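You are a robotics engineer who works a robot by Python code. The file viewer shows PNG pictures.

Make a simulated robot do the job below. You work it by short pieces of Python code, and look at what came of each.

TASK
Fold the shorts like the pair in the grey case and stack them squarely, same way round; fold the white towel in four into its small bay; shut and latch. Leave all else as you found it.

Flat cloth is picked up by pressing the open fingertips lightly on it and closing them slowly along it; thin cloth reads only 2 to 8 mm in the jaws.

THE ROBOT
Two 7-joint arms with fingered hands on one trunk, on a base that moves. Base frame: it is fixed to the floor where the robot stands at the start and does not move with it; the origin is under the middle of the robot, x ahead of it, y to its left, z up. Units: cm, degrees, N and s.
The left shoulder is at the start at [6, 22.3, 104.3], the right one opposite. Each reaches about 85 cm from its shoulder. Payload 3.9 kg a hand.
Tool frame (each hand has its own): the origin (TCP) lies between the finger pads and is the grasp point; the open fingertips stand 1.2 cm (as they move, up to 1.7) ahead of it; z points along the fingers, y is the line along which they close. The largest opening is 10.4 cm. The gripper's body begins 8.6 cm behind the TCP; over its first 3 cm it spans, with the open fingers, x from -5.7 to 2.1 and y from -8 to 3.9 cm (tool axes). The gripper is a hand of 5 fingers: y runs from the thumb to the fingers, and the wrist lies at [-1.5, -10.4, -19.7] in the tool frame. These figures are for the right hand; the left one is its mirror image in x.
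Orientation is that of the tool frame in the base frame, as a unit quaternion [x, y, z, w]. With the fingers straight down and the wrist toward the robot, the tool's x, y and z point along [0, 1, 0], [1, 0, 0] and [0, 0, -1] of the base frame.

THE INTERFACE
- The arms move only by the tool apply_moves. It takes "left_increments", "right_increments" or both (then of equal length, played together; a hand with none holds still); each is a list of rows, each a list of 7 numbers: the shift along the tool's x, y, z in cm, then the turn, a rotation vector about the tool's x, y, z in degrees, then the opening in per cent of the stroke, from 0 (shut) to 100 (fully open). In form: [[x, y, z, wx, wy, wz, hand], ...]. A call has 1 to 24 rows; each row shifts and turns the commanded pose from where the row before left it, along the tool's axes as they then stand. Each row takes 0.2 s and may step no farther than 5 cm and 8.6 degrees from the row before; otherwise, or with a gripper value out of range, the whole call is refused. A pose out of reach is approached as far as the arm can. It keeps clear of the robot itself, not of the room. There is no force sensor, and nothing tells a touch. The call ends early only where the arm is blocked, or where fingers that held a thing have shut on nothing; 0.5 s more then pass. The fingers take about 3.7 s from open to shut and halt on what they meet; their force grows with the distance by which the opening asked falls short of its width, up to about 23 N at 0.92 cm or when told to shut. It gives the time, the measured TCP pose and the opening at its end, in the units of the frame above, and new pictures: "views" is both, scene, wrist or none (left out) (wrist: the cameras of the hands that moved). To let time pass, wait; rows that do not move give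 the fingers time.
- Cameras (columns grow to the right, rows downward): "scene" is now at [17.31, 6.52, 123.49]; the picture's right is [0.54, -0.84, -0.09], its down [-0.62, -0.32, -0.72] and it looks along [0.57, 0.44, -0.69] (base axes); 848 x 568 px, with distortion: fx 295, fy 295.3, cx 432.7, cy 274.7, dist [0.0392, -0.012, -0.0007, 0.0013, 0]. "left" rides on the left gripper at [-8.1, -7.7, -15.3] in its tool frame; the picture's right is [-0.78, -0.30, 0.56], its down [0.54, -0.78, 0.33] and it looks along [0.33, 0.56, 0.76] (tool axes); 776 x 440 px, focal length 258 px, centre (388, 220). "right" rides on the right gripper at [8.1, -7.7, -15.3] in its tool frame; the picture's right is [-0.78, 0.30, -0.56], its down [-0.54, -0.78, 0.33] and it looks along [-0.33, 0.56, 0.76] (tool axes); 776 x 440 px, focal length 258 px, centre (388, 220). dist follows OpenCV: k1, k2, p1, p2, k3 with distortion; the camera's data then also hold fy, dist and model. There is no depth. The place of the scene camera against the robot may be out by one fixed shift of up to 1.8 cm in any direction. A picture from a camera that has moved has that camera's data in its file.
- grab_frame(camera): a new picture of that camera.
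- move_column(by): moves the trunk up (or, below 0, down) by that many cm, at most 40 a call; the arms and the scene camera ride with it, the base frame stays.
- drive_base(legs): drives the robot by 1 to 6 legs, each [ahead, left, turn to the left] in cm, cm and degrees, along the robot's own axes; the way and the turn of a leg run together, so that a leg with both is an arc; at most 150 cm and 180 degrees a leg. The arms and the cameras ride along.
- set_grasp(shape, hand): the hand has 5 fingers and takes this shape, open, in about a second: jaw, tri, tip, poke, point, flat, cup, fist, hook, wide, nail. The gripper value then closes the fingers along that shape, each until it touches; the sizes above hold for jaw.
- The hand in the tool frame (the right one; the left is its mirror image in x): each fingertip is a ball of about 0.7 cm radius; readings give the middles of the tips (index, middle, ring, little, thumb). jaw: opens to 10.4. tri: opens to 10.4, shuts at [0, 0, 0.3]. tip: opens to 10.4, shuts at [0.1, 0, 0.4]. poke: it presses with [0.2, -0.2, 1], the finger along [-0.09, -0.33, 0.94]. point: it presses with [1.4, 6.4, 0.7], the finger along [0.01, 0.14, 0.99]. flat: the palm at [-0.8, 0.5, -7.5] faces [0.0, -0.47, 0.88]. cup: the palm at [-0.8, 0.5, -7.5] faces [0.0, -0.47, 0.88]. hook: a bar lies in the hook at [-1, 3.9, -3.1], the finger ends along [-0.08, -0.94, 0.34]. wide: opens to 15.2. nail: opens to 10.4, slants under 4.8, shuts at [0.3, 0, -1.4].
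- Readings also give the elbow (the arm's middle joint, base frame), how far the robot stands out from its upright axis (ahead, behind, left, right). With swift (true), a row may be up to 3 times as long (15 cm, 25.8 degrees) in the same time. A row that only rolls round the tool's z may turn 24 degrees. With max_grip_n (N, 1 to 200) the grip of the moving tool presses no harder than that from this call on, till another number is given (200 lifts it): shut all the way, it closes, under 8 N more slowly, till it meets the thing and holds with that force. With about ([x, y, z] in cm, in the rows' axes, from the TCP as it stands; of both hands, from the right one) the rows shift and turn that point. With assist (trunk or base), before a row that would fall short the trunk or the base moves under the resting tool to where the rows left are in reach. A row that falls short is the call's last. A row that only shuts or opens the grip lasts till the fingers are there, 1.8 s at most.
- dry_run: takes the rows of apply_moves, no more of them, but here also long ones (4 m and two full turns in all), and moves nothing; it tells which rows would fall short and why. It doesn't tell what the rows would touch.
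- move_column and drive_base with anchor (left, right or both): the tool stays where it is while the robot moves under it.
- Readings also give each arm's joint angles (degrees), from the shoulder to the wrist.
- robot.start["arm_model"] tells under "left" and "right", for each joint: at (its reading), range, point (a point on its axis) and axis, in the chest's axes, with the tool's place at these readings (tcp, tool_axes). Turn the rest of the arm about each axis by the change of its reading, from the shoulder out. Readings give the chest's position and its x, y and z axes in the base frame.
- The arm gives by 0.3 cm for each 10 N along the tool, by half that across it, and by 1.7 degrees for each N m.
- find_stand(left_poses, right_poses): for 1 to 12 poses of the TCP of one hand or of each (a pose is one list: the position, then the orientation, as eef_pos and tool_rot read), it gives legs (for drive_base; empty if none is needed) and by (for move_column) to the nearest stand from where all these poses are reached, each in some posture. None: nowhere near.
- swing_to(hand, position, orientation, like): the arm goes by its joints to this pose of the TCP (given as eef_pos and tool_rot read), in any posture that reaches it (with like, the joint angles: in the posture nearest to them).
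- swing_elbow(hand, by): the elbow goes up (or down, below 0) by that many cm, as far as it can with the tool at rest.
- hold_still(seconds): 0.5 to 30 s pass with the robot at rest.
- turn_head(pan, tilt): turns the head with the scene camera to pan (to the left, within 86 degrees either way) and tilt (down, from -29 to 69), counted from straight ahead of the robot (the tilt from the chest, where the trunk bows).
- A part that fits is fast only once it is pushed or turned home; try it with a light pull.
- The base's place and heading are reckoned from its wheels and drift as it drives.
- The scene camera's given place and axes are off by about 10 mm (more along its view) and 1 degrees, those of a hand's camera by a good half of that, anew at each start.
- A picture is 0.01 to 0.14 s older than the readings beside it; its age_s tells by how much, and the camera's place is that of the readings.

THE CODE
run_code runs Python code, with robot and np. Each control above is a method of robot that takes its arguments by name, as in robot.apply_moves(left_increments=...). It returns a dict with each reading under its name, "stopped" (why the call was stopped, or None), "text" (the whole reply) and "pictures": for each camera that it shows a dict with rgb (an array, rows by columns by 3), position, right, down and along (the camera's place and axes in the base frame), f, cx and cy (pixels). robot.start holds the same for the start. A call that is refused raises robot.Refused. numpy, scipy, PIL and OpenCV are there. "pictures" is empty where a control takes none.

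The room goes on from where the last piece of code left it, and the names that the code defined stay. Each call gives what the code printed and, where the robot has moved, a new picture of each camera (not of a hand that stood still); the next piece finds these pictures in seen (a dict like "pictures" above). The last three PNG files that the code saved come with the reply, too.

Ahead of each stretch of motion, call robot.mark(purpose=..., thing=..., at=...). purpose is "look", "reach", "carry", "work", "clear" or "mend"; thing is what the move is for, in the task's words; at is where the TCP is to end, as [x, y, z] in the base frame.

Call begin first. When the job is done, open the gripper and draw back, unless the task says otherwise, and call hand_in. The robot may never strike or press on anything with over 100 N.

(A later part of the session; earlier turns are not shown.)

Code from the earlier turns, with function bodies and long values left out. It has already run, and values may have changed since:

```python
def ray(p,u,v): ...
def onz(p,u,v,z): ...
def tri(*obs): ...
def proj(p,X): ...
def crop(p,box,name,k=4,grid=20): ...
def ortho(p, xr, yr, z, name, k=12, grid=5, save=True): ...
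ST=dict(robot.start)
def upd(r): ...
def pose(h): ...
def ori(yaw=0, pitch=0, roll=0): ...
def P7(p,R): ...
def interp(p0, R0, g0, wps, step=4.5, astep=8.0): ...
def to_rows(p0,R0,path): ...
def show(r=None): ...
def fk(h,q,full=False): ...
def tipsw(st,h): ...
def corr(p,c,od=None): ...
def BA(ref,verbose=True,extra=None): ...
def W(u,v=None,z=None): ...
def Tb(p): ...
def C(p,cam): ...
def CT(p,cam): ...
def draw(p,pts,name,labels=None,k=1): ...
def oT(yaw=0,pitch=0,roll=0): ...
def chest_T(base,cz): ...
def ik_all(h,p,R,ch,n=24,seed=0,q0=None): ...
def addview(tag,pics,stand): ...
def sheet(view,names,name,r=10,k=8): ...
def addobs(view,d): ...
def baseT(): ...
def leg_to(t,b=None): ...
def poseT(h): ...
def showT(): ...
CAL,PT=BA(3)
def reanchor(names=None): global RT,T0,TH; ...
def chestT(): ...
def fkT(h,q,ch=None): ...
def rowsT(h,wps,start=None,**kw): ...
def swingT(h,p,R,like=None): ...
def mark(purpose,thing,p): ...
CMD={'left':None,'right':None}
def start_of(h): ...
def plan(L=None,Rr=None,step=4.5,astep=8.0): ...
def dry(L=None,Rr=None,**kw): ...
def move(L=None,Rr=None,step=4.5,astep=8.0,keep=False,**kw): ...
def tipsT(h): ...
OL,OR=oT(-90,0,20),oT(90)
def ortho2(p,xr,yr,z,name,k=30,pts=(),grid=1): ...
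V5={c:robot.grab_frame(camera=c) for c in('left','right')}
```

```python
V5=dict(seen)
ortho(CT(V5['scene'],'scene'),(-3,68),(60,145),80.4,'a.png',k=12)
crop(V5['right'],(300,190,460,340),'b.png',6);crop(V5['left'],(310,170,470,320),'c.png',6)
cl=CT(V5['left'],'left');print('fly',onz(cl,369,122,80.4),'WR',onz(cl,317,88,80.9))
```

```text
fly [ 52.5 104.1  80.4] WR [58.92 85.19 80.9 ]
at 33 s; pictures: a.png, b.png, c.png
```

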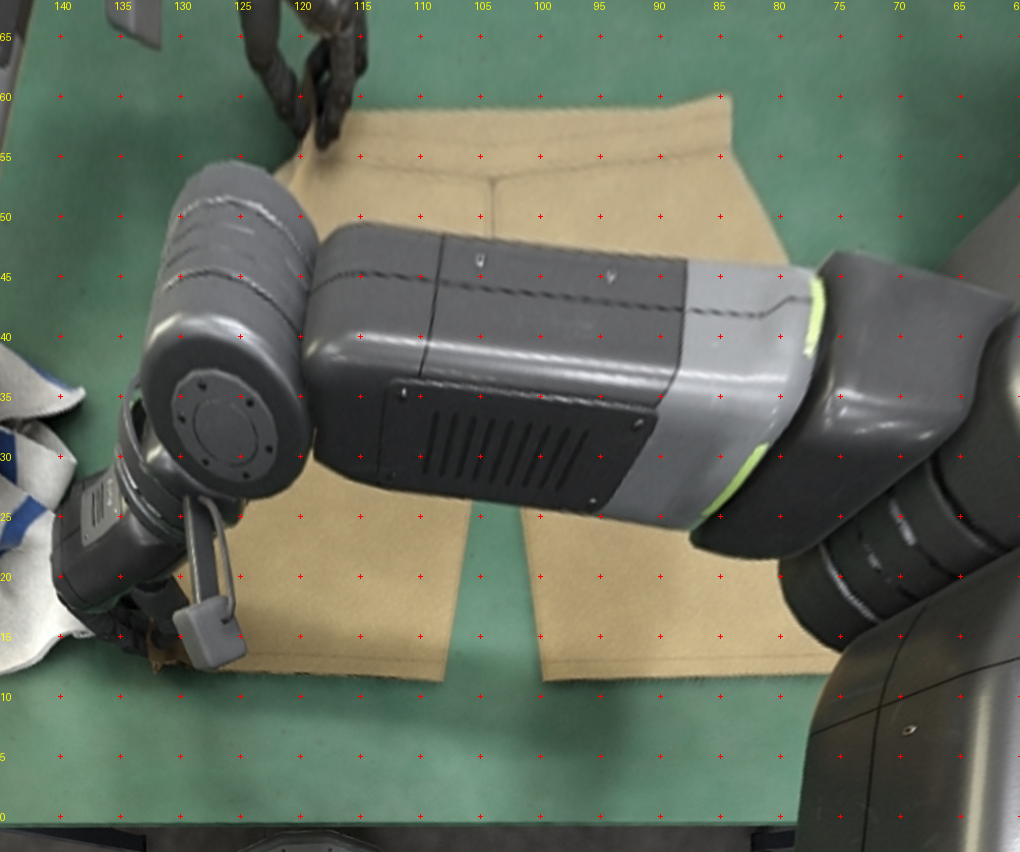

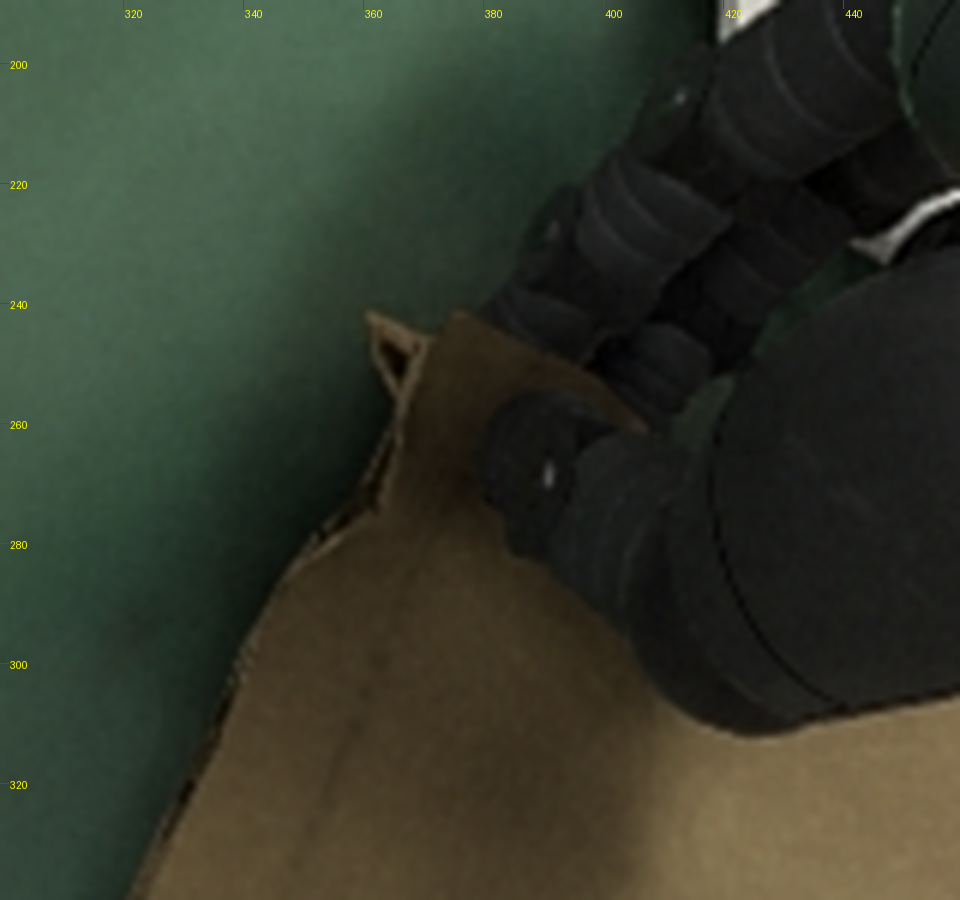

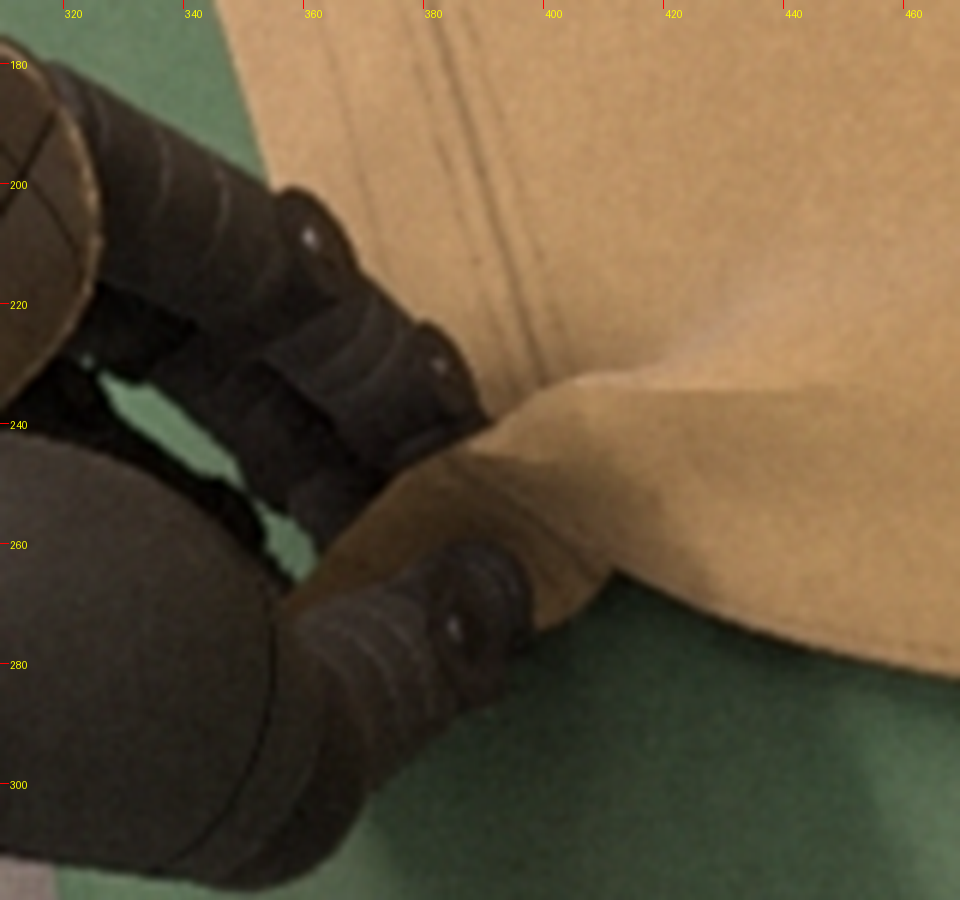

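```python
mark('work','fold the shorts lengthwise',(56.1,89.8,83))
Lw=[((56.1,104+a,81.4+b),OL,0) for a,b in((14.3,4.0),(12.3,7.3),(10.3,9.3))]
Rw=[((14,103.8+a,81.2+b),OR,0) for a,b in((24.5,9.5),(17.3,17),(10,20))]
r=move(Lw,Rw,step=2.8,keep=True);showT()
```

```text
left at [ 56.05 114.31  90.6 ] err [-0.05  0.01 -0.1 ] 0.2 deg w 0.59 rows 11
right at [ 14.05 113.88 101.3 ] err [0.05 0.08 0.1 ] 0.3 deg w 0.0 rows 11
left joints allow a turn about the tool's z of: [10.0, -150.0]|right joints allow a turn about the tool's z of: [210.0, -140.0]
left [ 56.05 114.31  90.6 ] y [ 0. -1.  0.] z [ 0.35 -0.   -0.94] w 0.59 q [ 90  18 -40  41  69 -76 -65] el [ 24.76 138.04 100.6 ]
right [ 14.05 113.88 101.3 ] y [-0.  1. -0.] z [-0. -0. -1.] w 0.0 q [109  21 -69 104 118 -77 -22] el [  2.56  78.55 109.8 ]
base [-20.75 121.39 -19.65] chest z 105.06 t 36.6
at 37 s; pictures: scene, right, left
```

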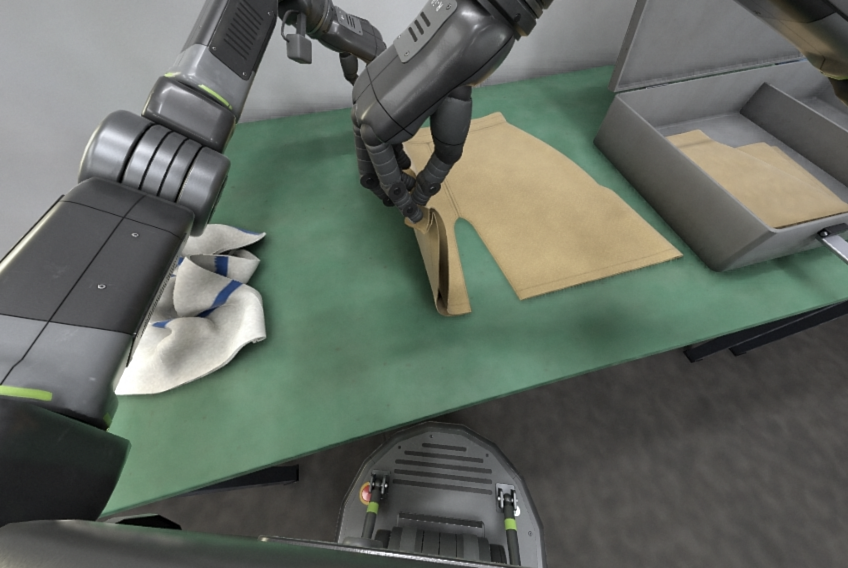

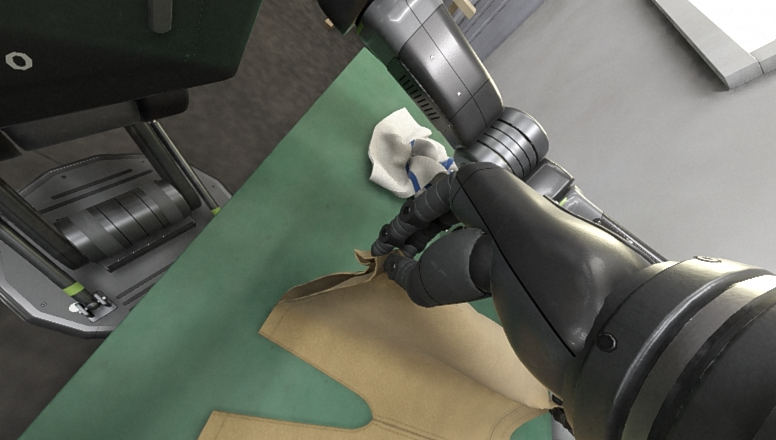

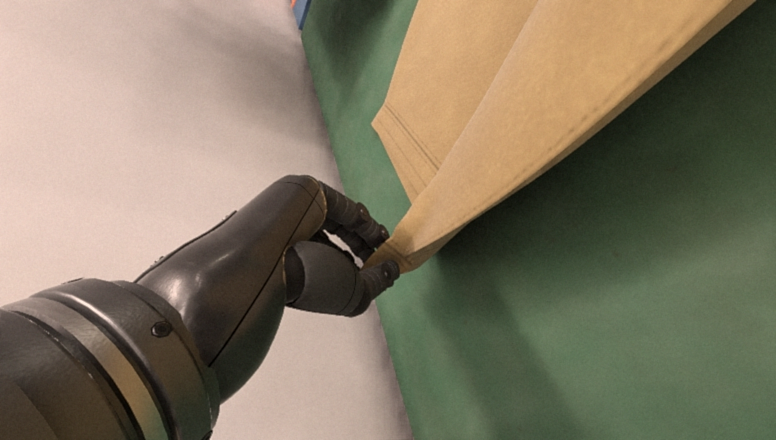

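```python
r=move([((56.1,114,91.0),OL,0)],[((14.6,112.5,104.2),OR,0)],step=2.8,keep=True)
def drive_to(t,**kw):
    b0=baseT();r=upd(robot.drive_base(legs=[leg_to(t)],**kw));CMD['left']=CMD['right']=None;showT();return r
b=baseT();r=drive_to((b[0],b[1]-20,b[2]))
```

```text
left at [ 56.07 113.96  90.89] err [-0.03 -0.04 -0.11] 0.2 deg w 0.59 rows 2
right at [ 14.69 112.56 104.28] err [0.09 0.06 0.08] 0.3 deg w 0.0 rows 2
left joints allow a turn about the tool's z of: [10.0, -150.0]|right joints allow a turn about the tool's z of: [220.0, -120.0]
left [56.05 94.63 90.95] y [ 0. -1.  0.] z [ 0.35 -0.   -0.94] w 0.59 q [ 91  17 -40  40  69 -76 -65] el [ 24.68 118.34 100.8 ]
right [ 14.69  93.08 104.29] y [-0.01  1.   -0.  ] z [-0. -0. -1.] w 0.0 q [111  21 -66 100 121 -81 -24] el [  2.51  59.05 111.  ]
base [-20.8  101.82 -19.35] chest z 105.06 t 40.8
at 41 s; pictures: scene, right, left
```

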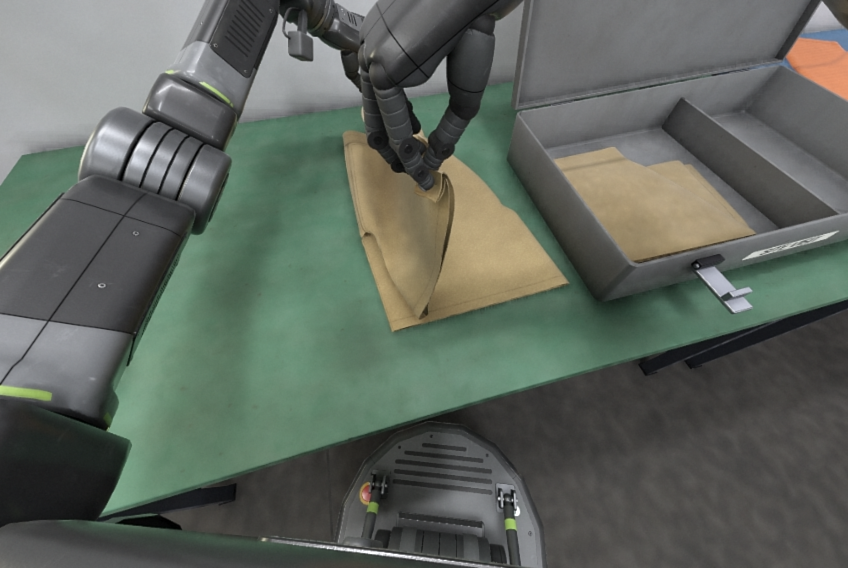

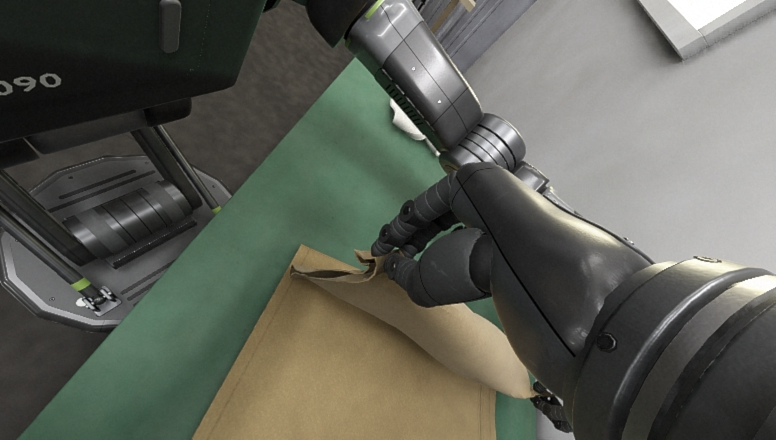

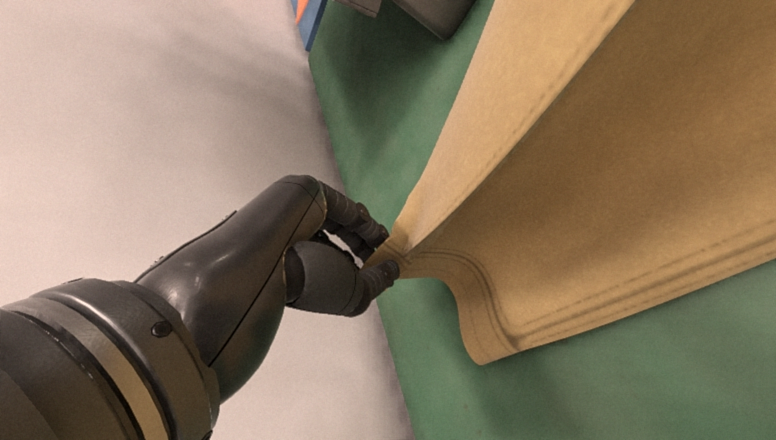

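```python
V6=dict(seen)
ortho(CT(V6['scene'],'scene'),(-3,68),(25,125),80.4,'a.png',k=14)
sheet_pts={n:PT[n] for n in('cBL','div','hl1','hl2','llL','llR','rWR','rL1','rL2','hr1')}
addview('6',V6,6);sheet('6S',sheet_pts,'b.png',r=14,k=6)
ortho2(CT(V6['left'],'left'),(35,65),(85,115),80.8,'c.png',k=26)
```

```text
at 41 s; pictures: a.png, b.png, c.png
```

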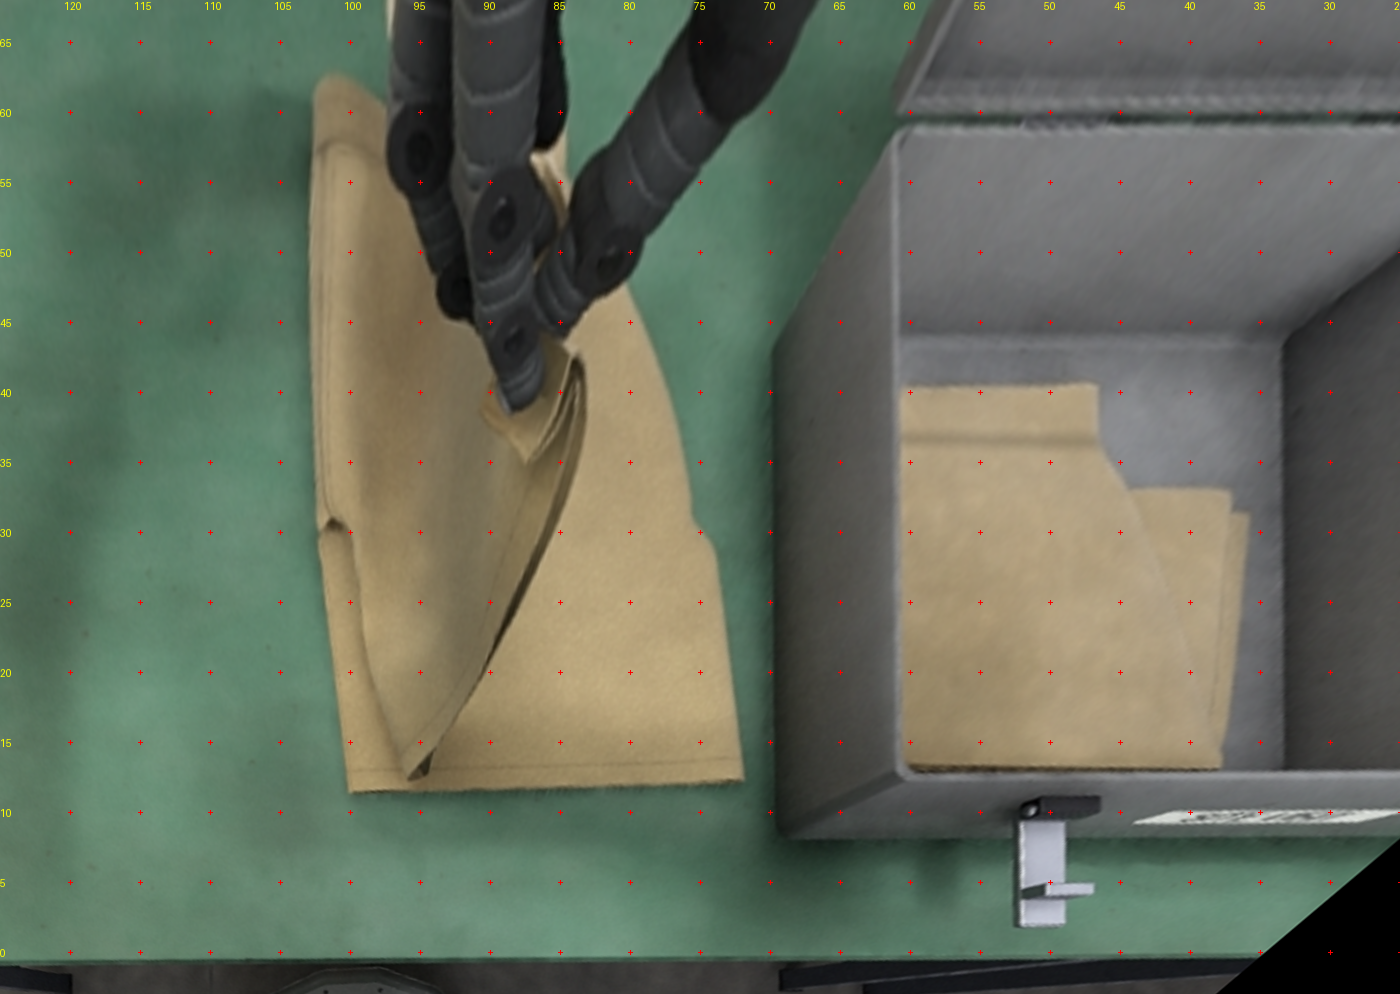

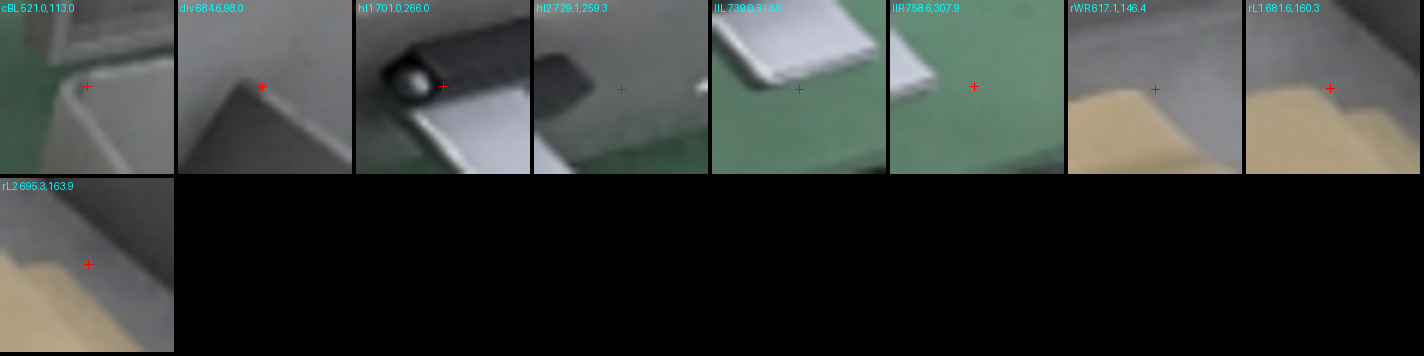

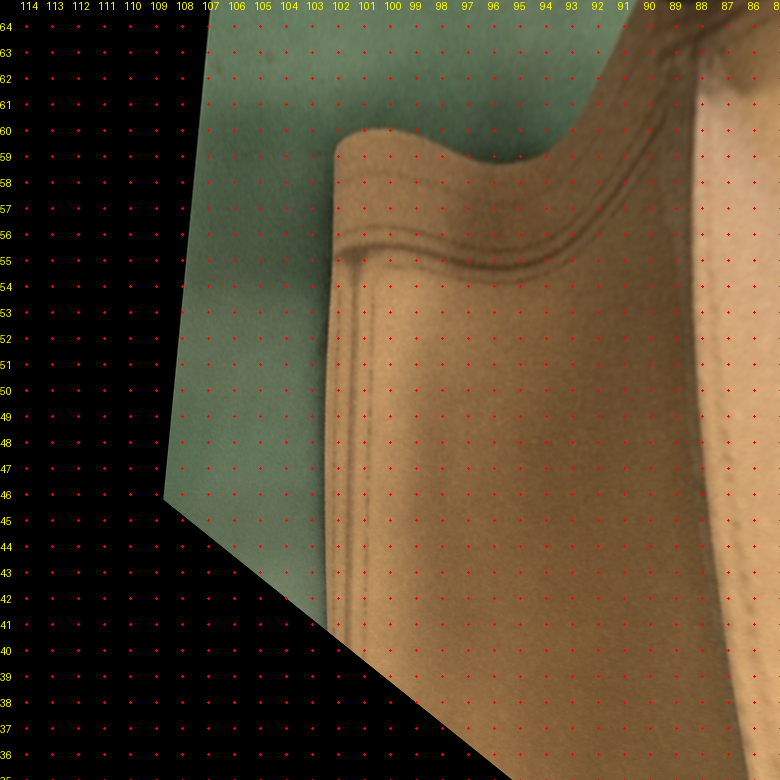

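```python
Lw=[((56.1,96.0,89.3),OL,0),((56.1,93.3,86.2),OL,0),((56.1,90.5,83.0),OL,0)]
Rw=[((14.2,97.3,102.8),OR,0),((14.2,87,93),OR,0),((14.4,77.6,83.5),OR,0)]
dry(Lw,Rw)
r=move(Lw[:2],Rw[:2],step=2.3,keep=True)
```

```text
8 rows: every row is in reach
left at [56.09 93.24 86.18] err [-0.01 -0.06 -0.02] 0.2 deg w 0.59 rows 9
right at [14.21 87.05 92.98] err [ 0.01  0.05 -0.02] 0.2 deg w 0.0 rows 9
left joints allow a turn about the tool's z of: [10.0, -150.0]|right joints allow a turn about the tool's z of: [230.0, -150.0]
at 45 s; pictures: scene, right, left
```

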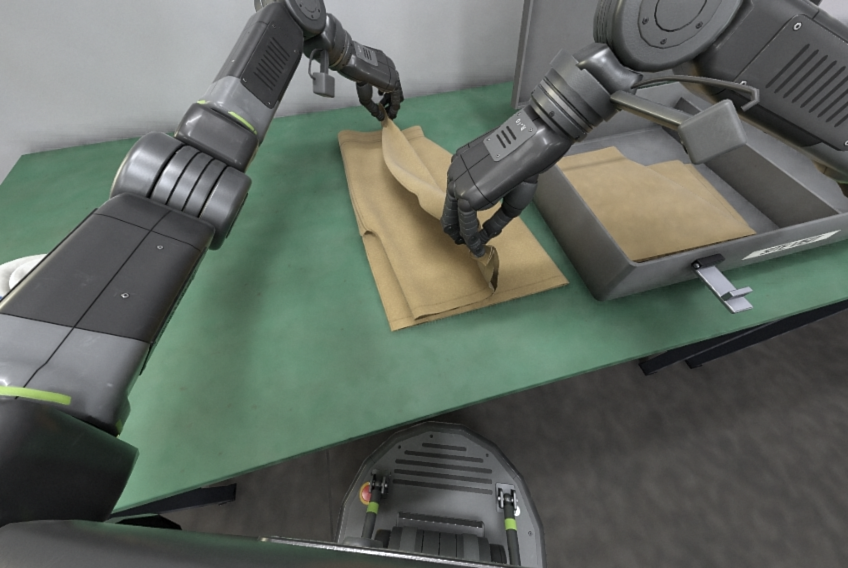

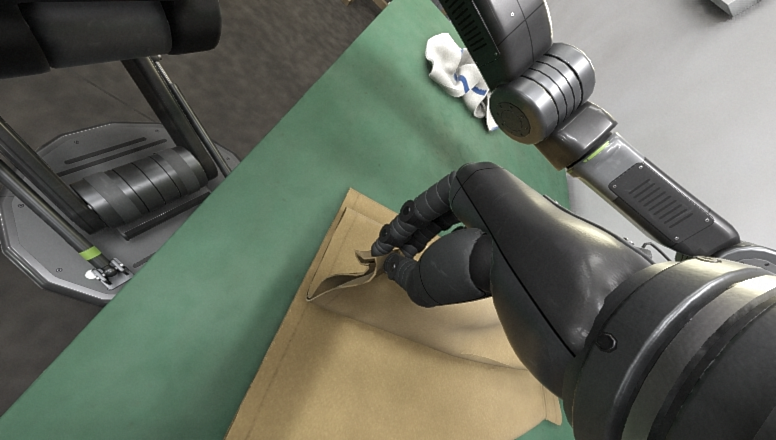

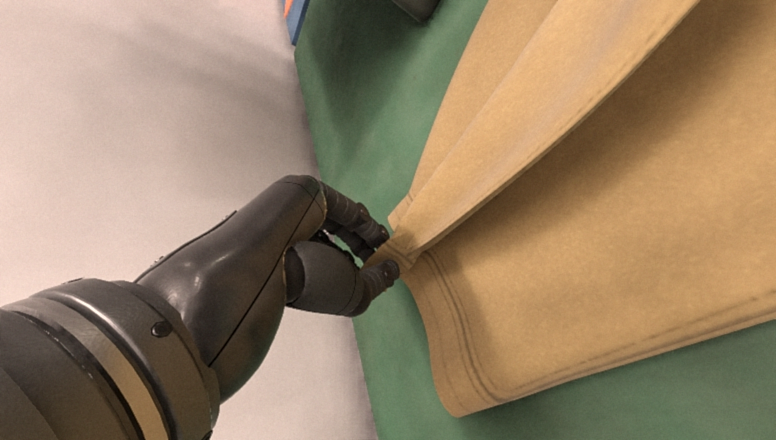

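```python
V7=dict(seen)
ortho(CT(V7['scene'],'scene'),(-3,68),(55,115),80.8,'a.png',k=16)
crop(V7['scene'],(320,90,590,350),'b.png',5)
```

```text
at 45 s; pictures: a.png, b.png
```

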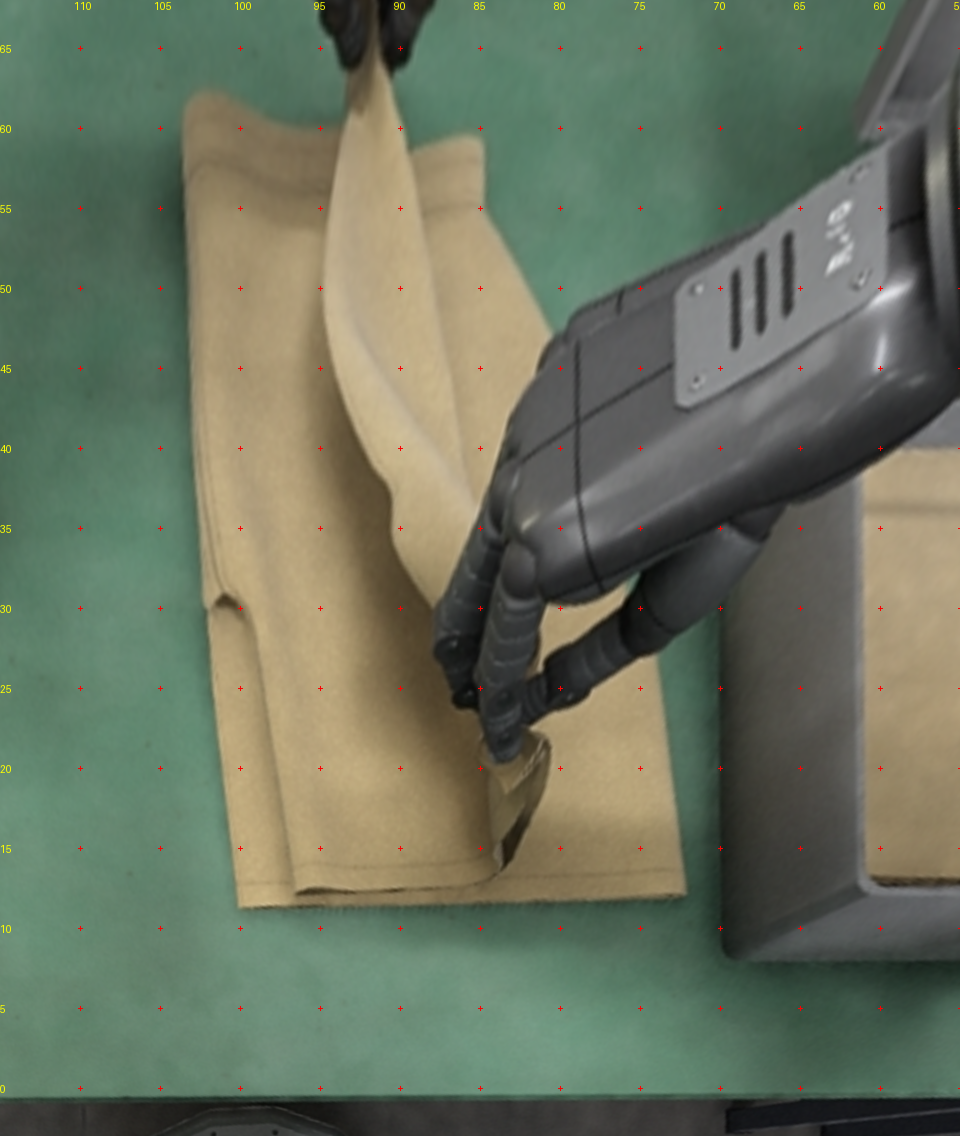

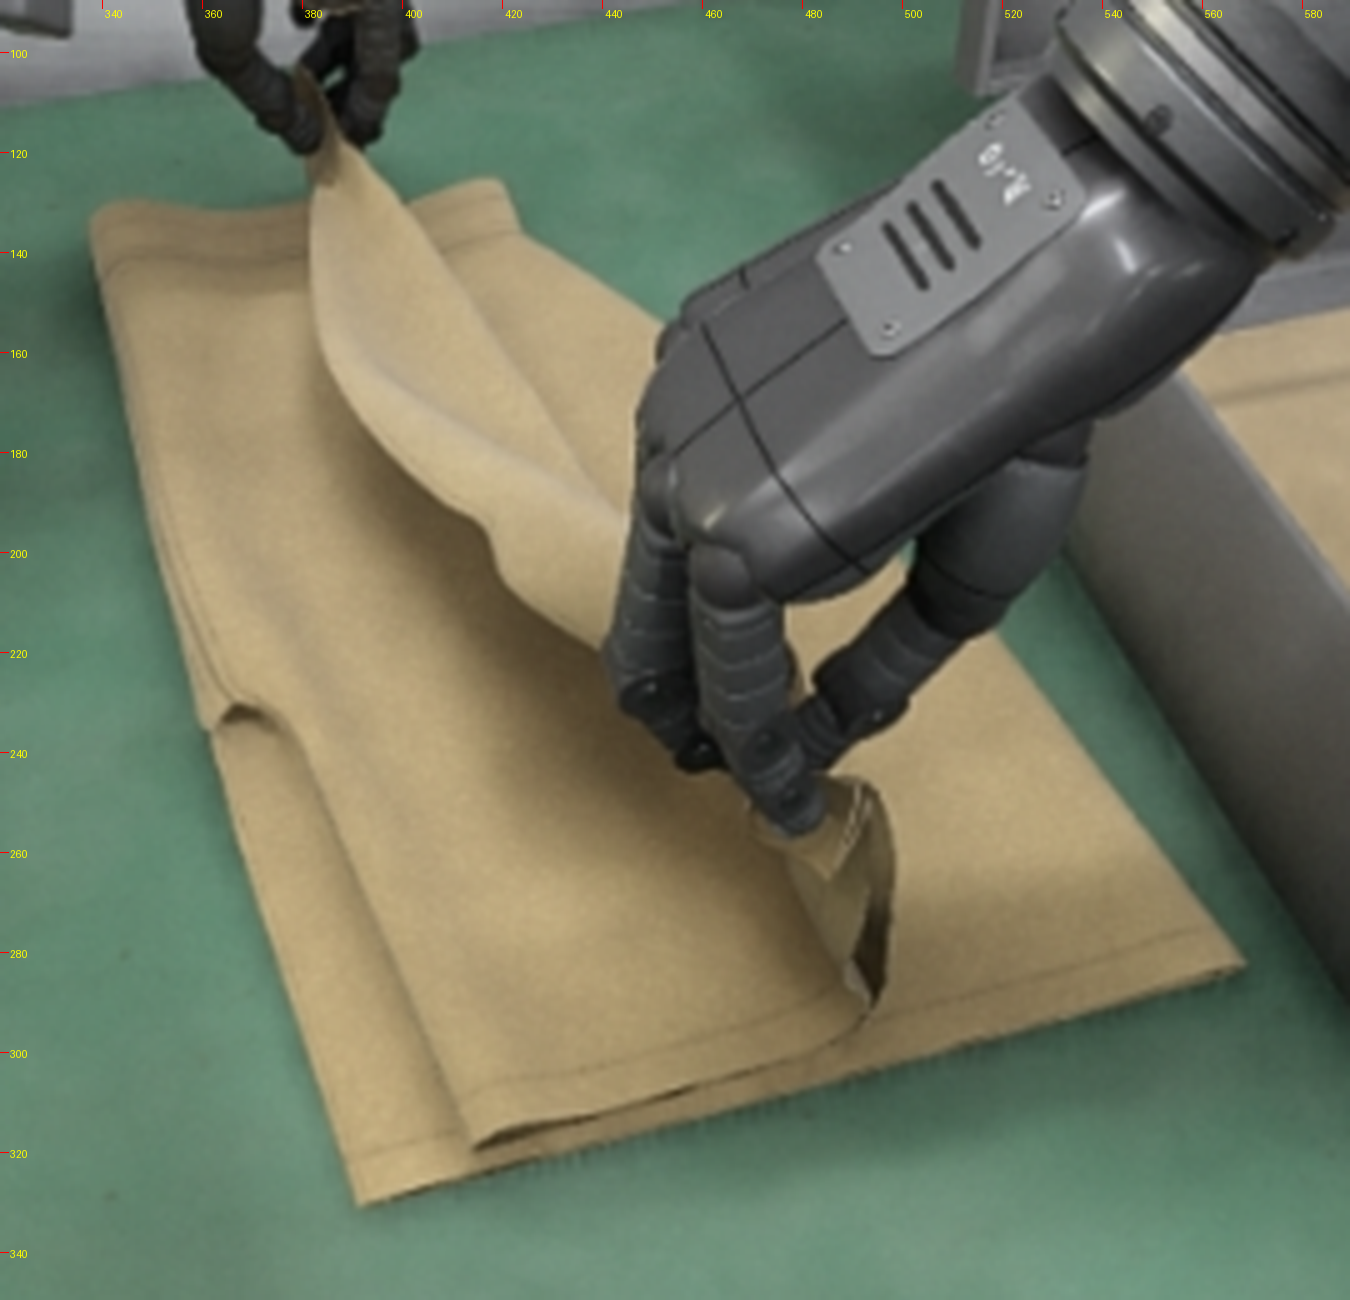

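```python
mark('mend','the shorts (crease back to the centre seam)',(56.1,102.6,95.2))
Lw=[((56.1,102.8,95.0),OL,0)];Rw=[((14.3,102.3,107.0),OR,0)]
dry(Lw,Rw)
r=move(Lw,Rw,step=2.3,keep=True)
```

```text
5 rows: every row is in reach
left at [ 56.06 102.83  95.01] err [-0.04  0.03  0.01] 0.2 deg w 0.59 rows 10
right at [ 14.23 102.4  106.94] err [-0.07  0.1  -0.06] 0.3 deg w 0.0 rows 10
left joints allow a turn about the tool's z of: [20.0, -170.0]|right joints allow a turn about the tool's z of: [160.0, -80.0]
at 48 s; pictures: scene, right, left
```

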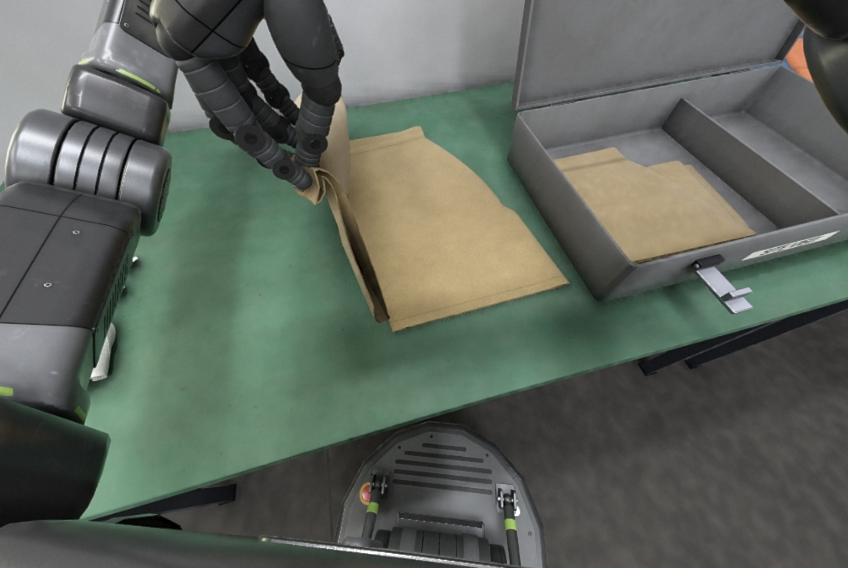

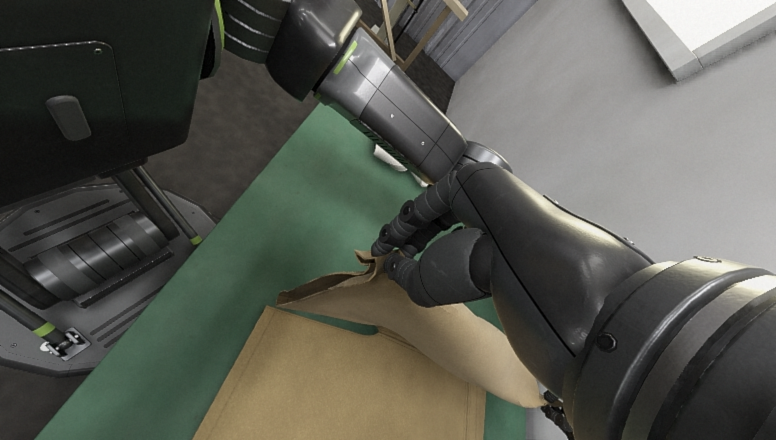

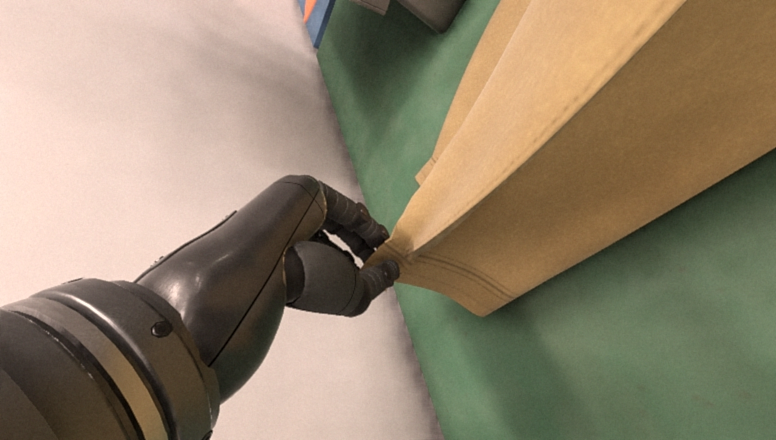

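```python
V8=dict(seen);cs,cr,cl=CT(V8['scene'],'scene'),CT(V8['right'],'right'),CT(V8['left'],'left')
print('hanging corner',tri((cs,381,321),(cr,277,301)),'lower corner',tri((cs,392.5,330),(cr,267,307)))
print('pinch corner',tri((cs,314,205),(cr,361,251)))
crop(V8['right'],(240,220,560,420),'a.png',4);crop(V8['scene'],(280,130,440,350),'b.png',4)
```

```text
hanging corner (array([ 11.79, 101.01,  83.74]), array([0.12, 0.12])) lower corner (array([ 11.34, 100.05,  81.04]), array([0.05, 0.05]))
pinch corner (array([ 12.31, 102.77, 105.1 ]), array([0.26, 0.26]))
at 48 s; pictures: a.png, b.png
```

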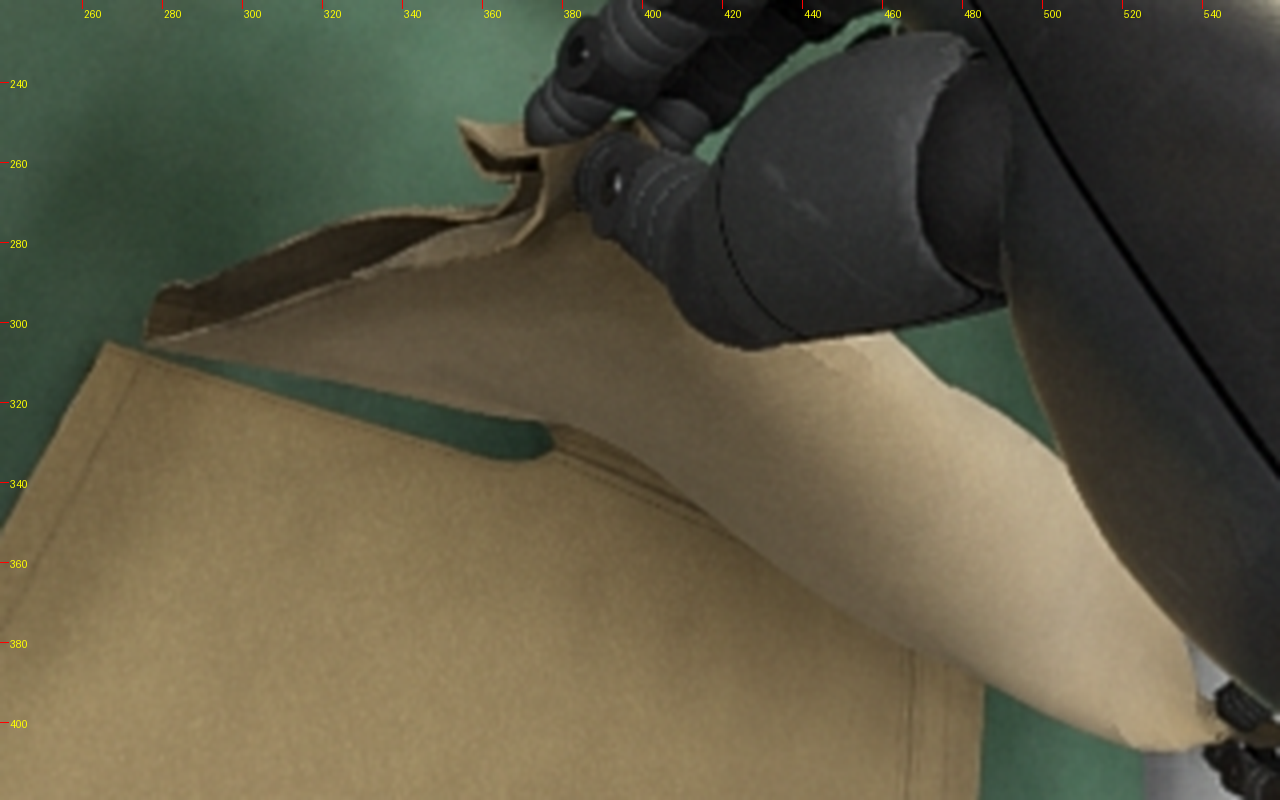

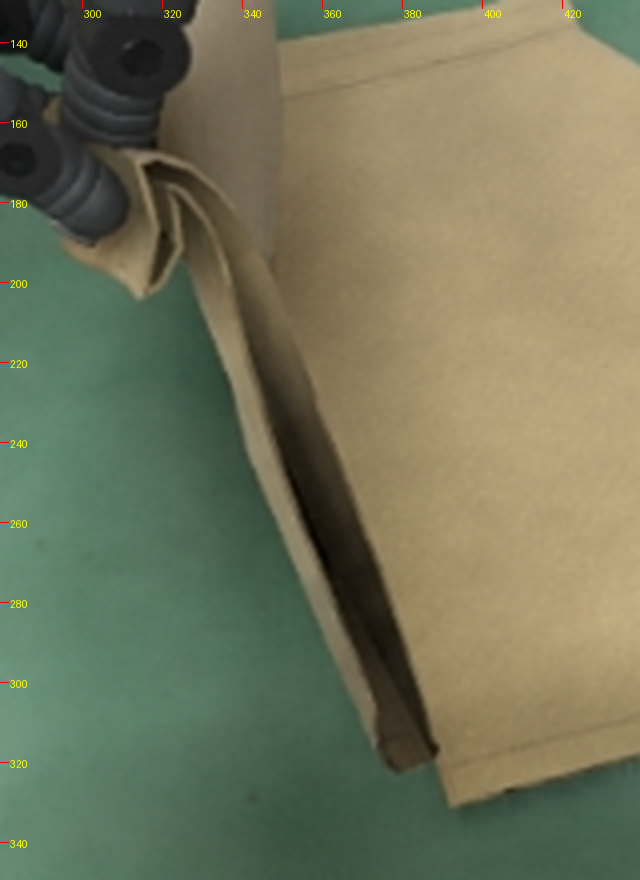

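```python
mark('work','fold the shorts lengthwise',(56.1,90.7,83.2))
Lw=[((56.1,101.6,93.3),OL,0),((56.1,96.2,88.0),OL,0),((56.1,90.8,83.2),OL,0)]
Rw=[((14.1,100.9,103.9),OR,0),((14.2,89.8,93.4),OR,0),((14.4,78.3,83.4),OR,0)]
r=move(Lw,Rw,step=2.3,keep=True)
```

```text
left at [56.07 90.72 83.26] err [-0.03 -0.08  0.06] 0.2 deg w 0.59 rows 16
right at [14.36 78.36 83.32] err [-0.04  0.06 -0.08] 0.3 deg w 0.0 rows 16
left joints allow a turn about the tool's z of: [0.0, -140.0]|right joints allow a turn about the tool's z of: [190.0, -150.0]
at 53 s; pictures: scene, right, left
```

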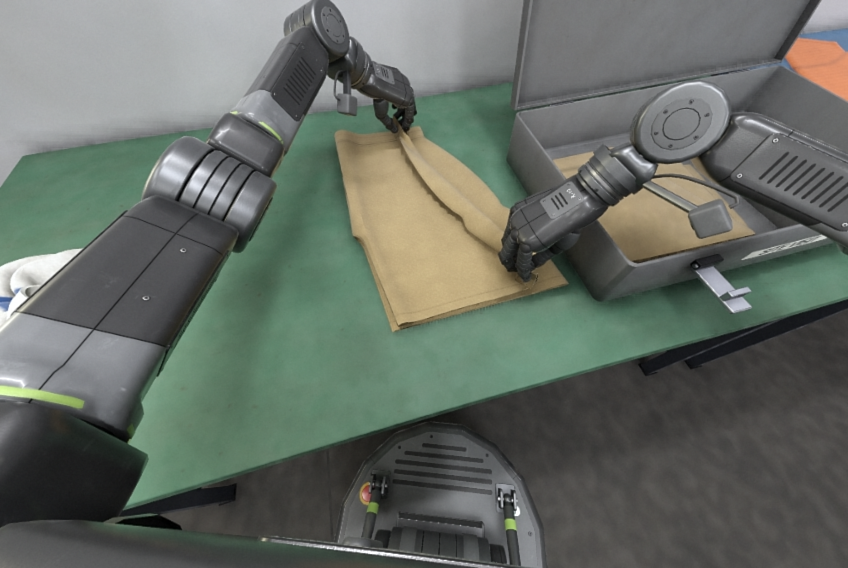

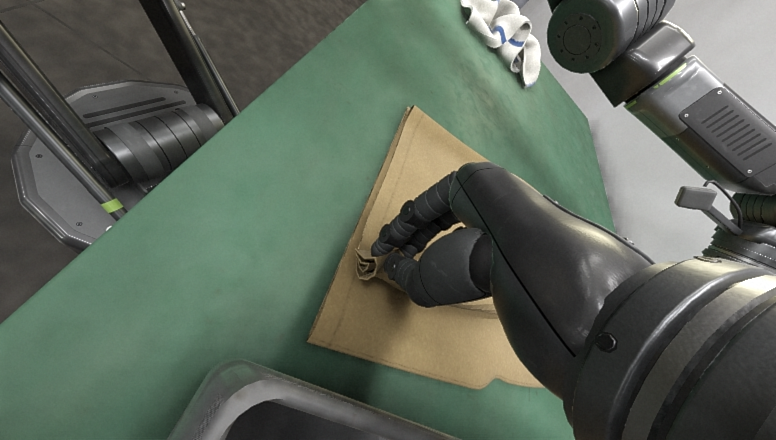

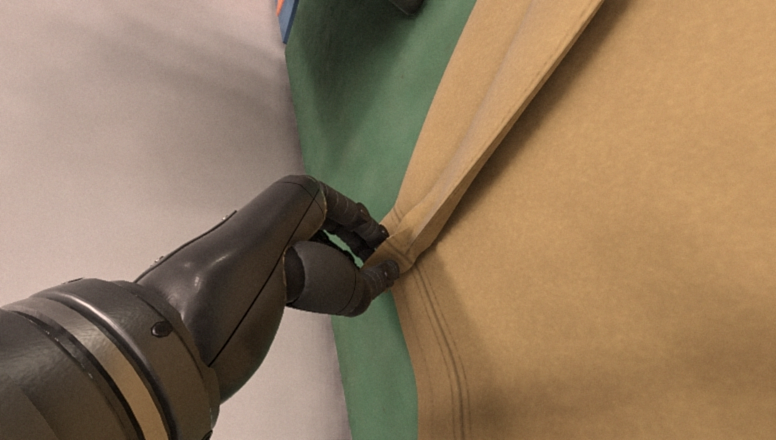

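```python
mark('clear','the shorts',(55,89,89))
Lw=[((56.1,89.2,83.5),OL,36,7),((55.8,88.5,85.5),OL,45,2),((54,89,90),OL,55,2)]
Rw=[((14.4,76.8,83.9),OR,36,7),((14.4,76.0,86.3),OR,45,2),((15,77,92),OR,55,2)]
dry(Lw,Rw)
r=move(Lw,Rw,keep=True)
```

```text
11 rows: every row is in reach
left at [53.94 88.96 89.93] err [-0.06 -0.04 -0.07] 0.2 deg w 5.54 rows 11
right at [14.93 77.09 91.92] err [-0.07  0.09 -0.08] 0.3 deg w 5.51 rows 11
left joints allow a turn about the tool's z of: [10.0, -140.0]|right joints allow a turn about the tool's z of: [230.0, -140.0]
at 56 s; pictures: scene, right, left
```

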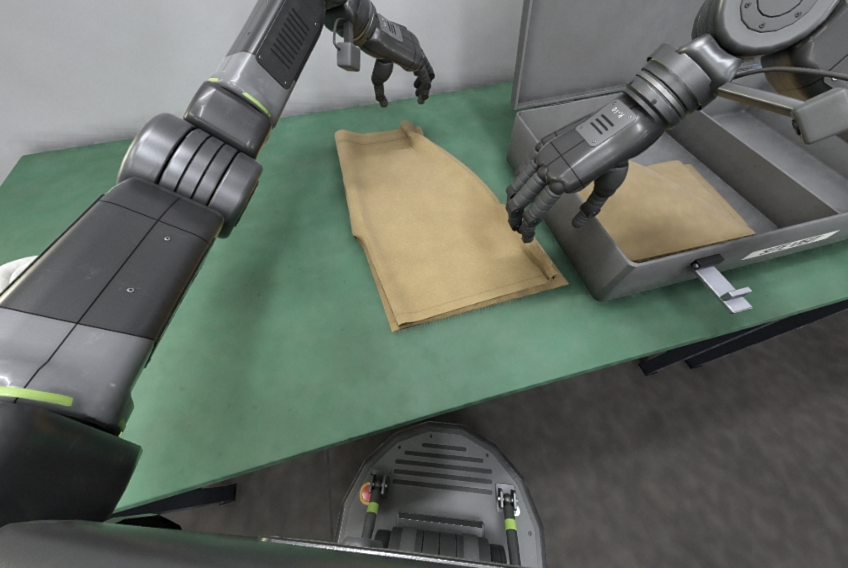

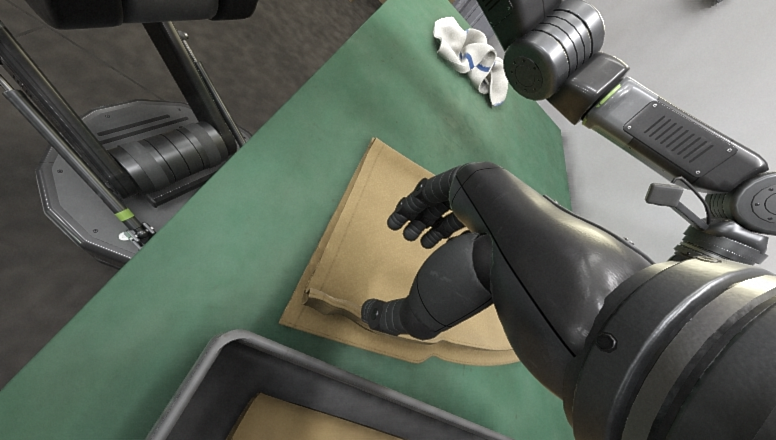

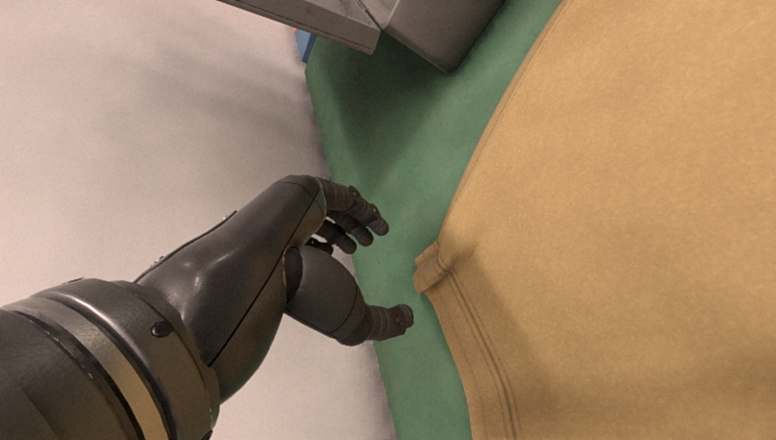

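```python
V9=dict(seen)
ortho(CT(V9['scene'],'scene'),(3,68),(60,112),81.0,'a.png',k=16)
crop(V9['right'],(260,250,460,380),'b.png',7);crop(V9['left'],(390,200,520,330),'c.png',7)
```

```text
at 56 s; pictures: a.png, b.png, c.png
```

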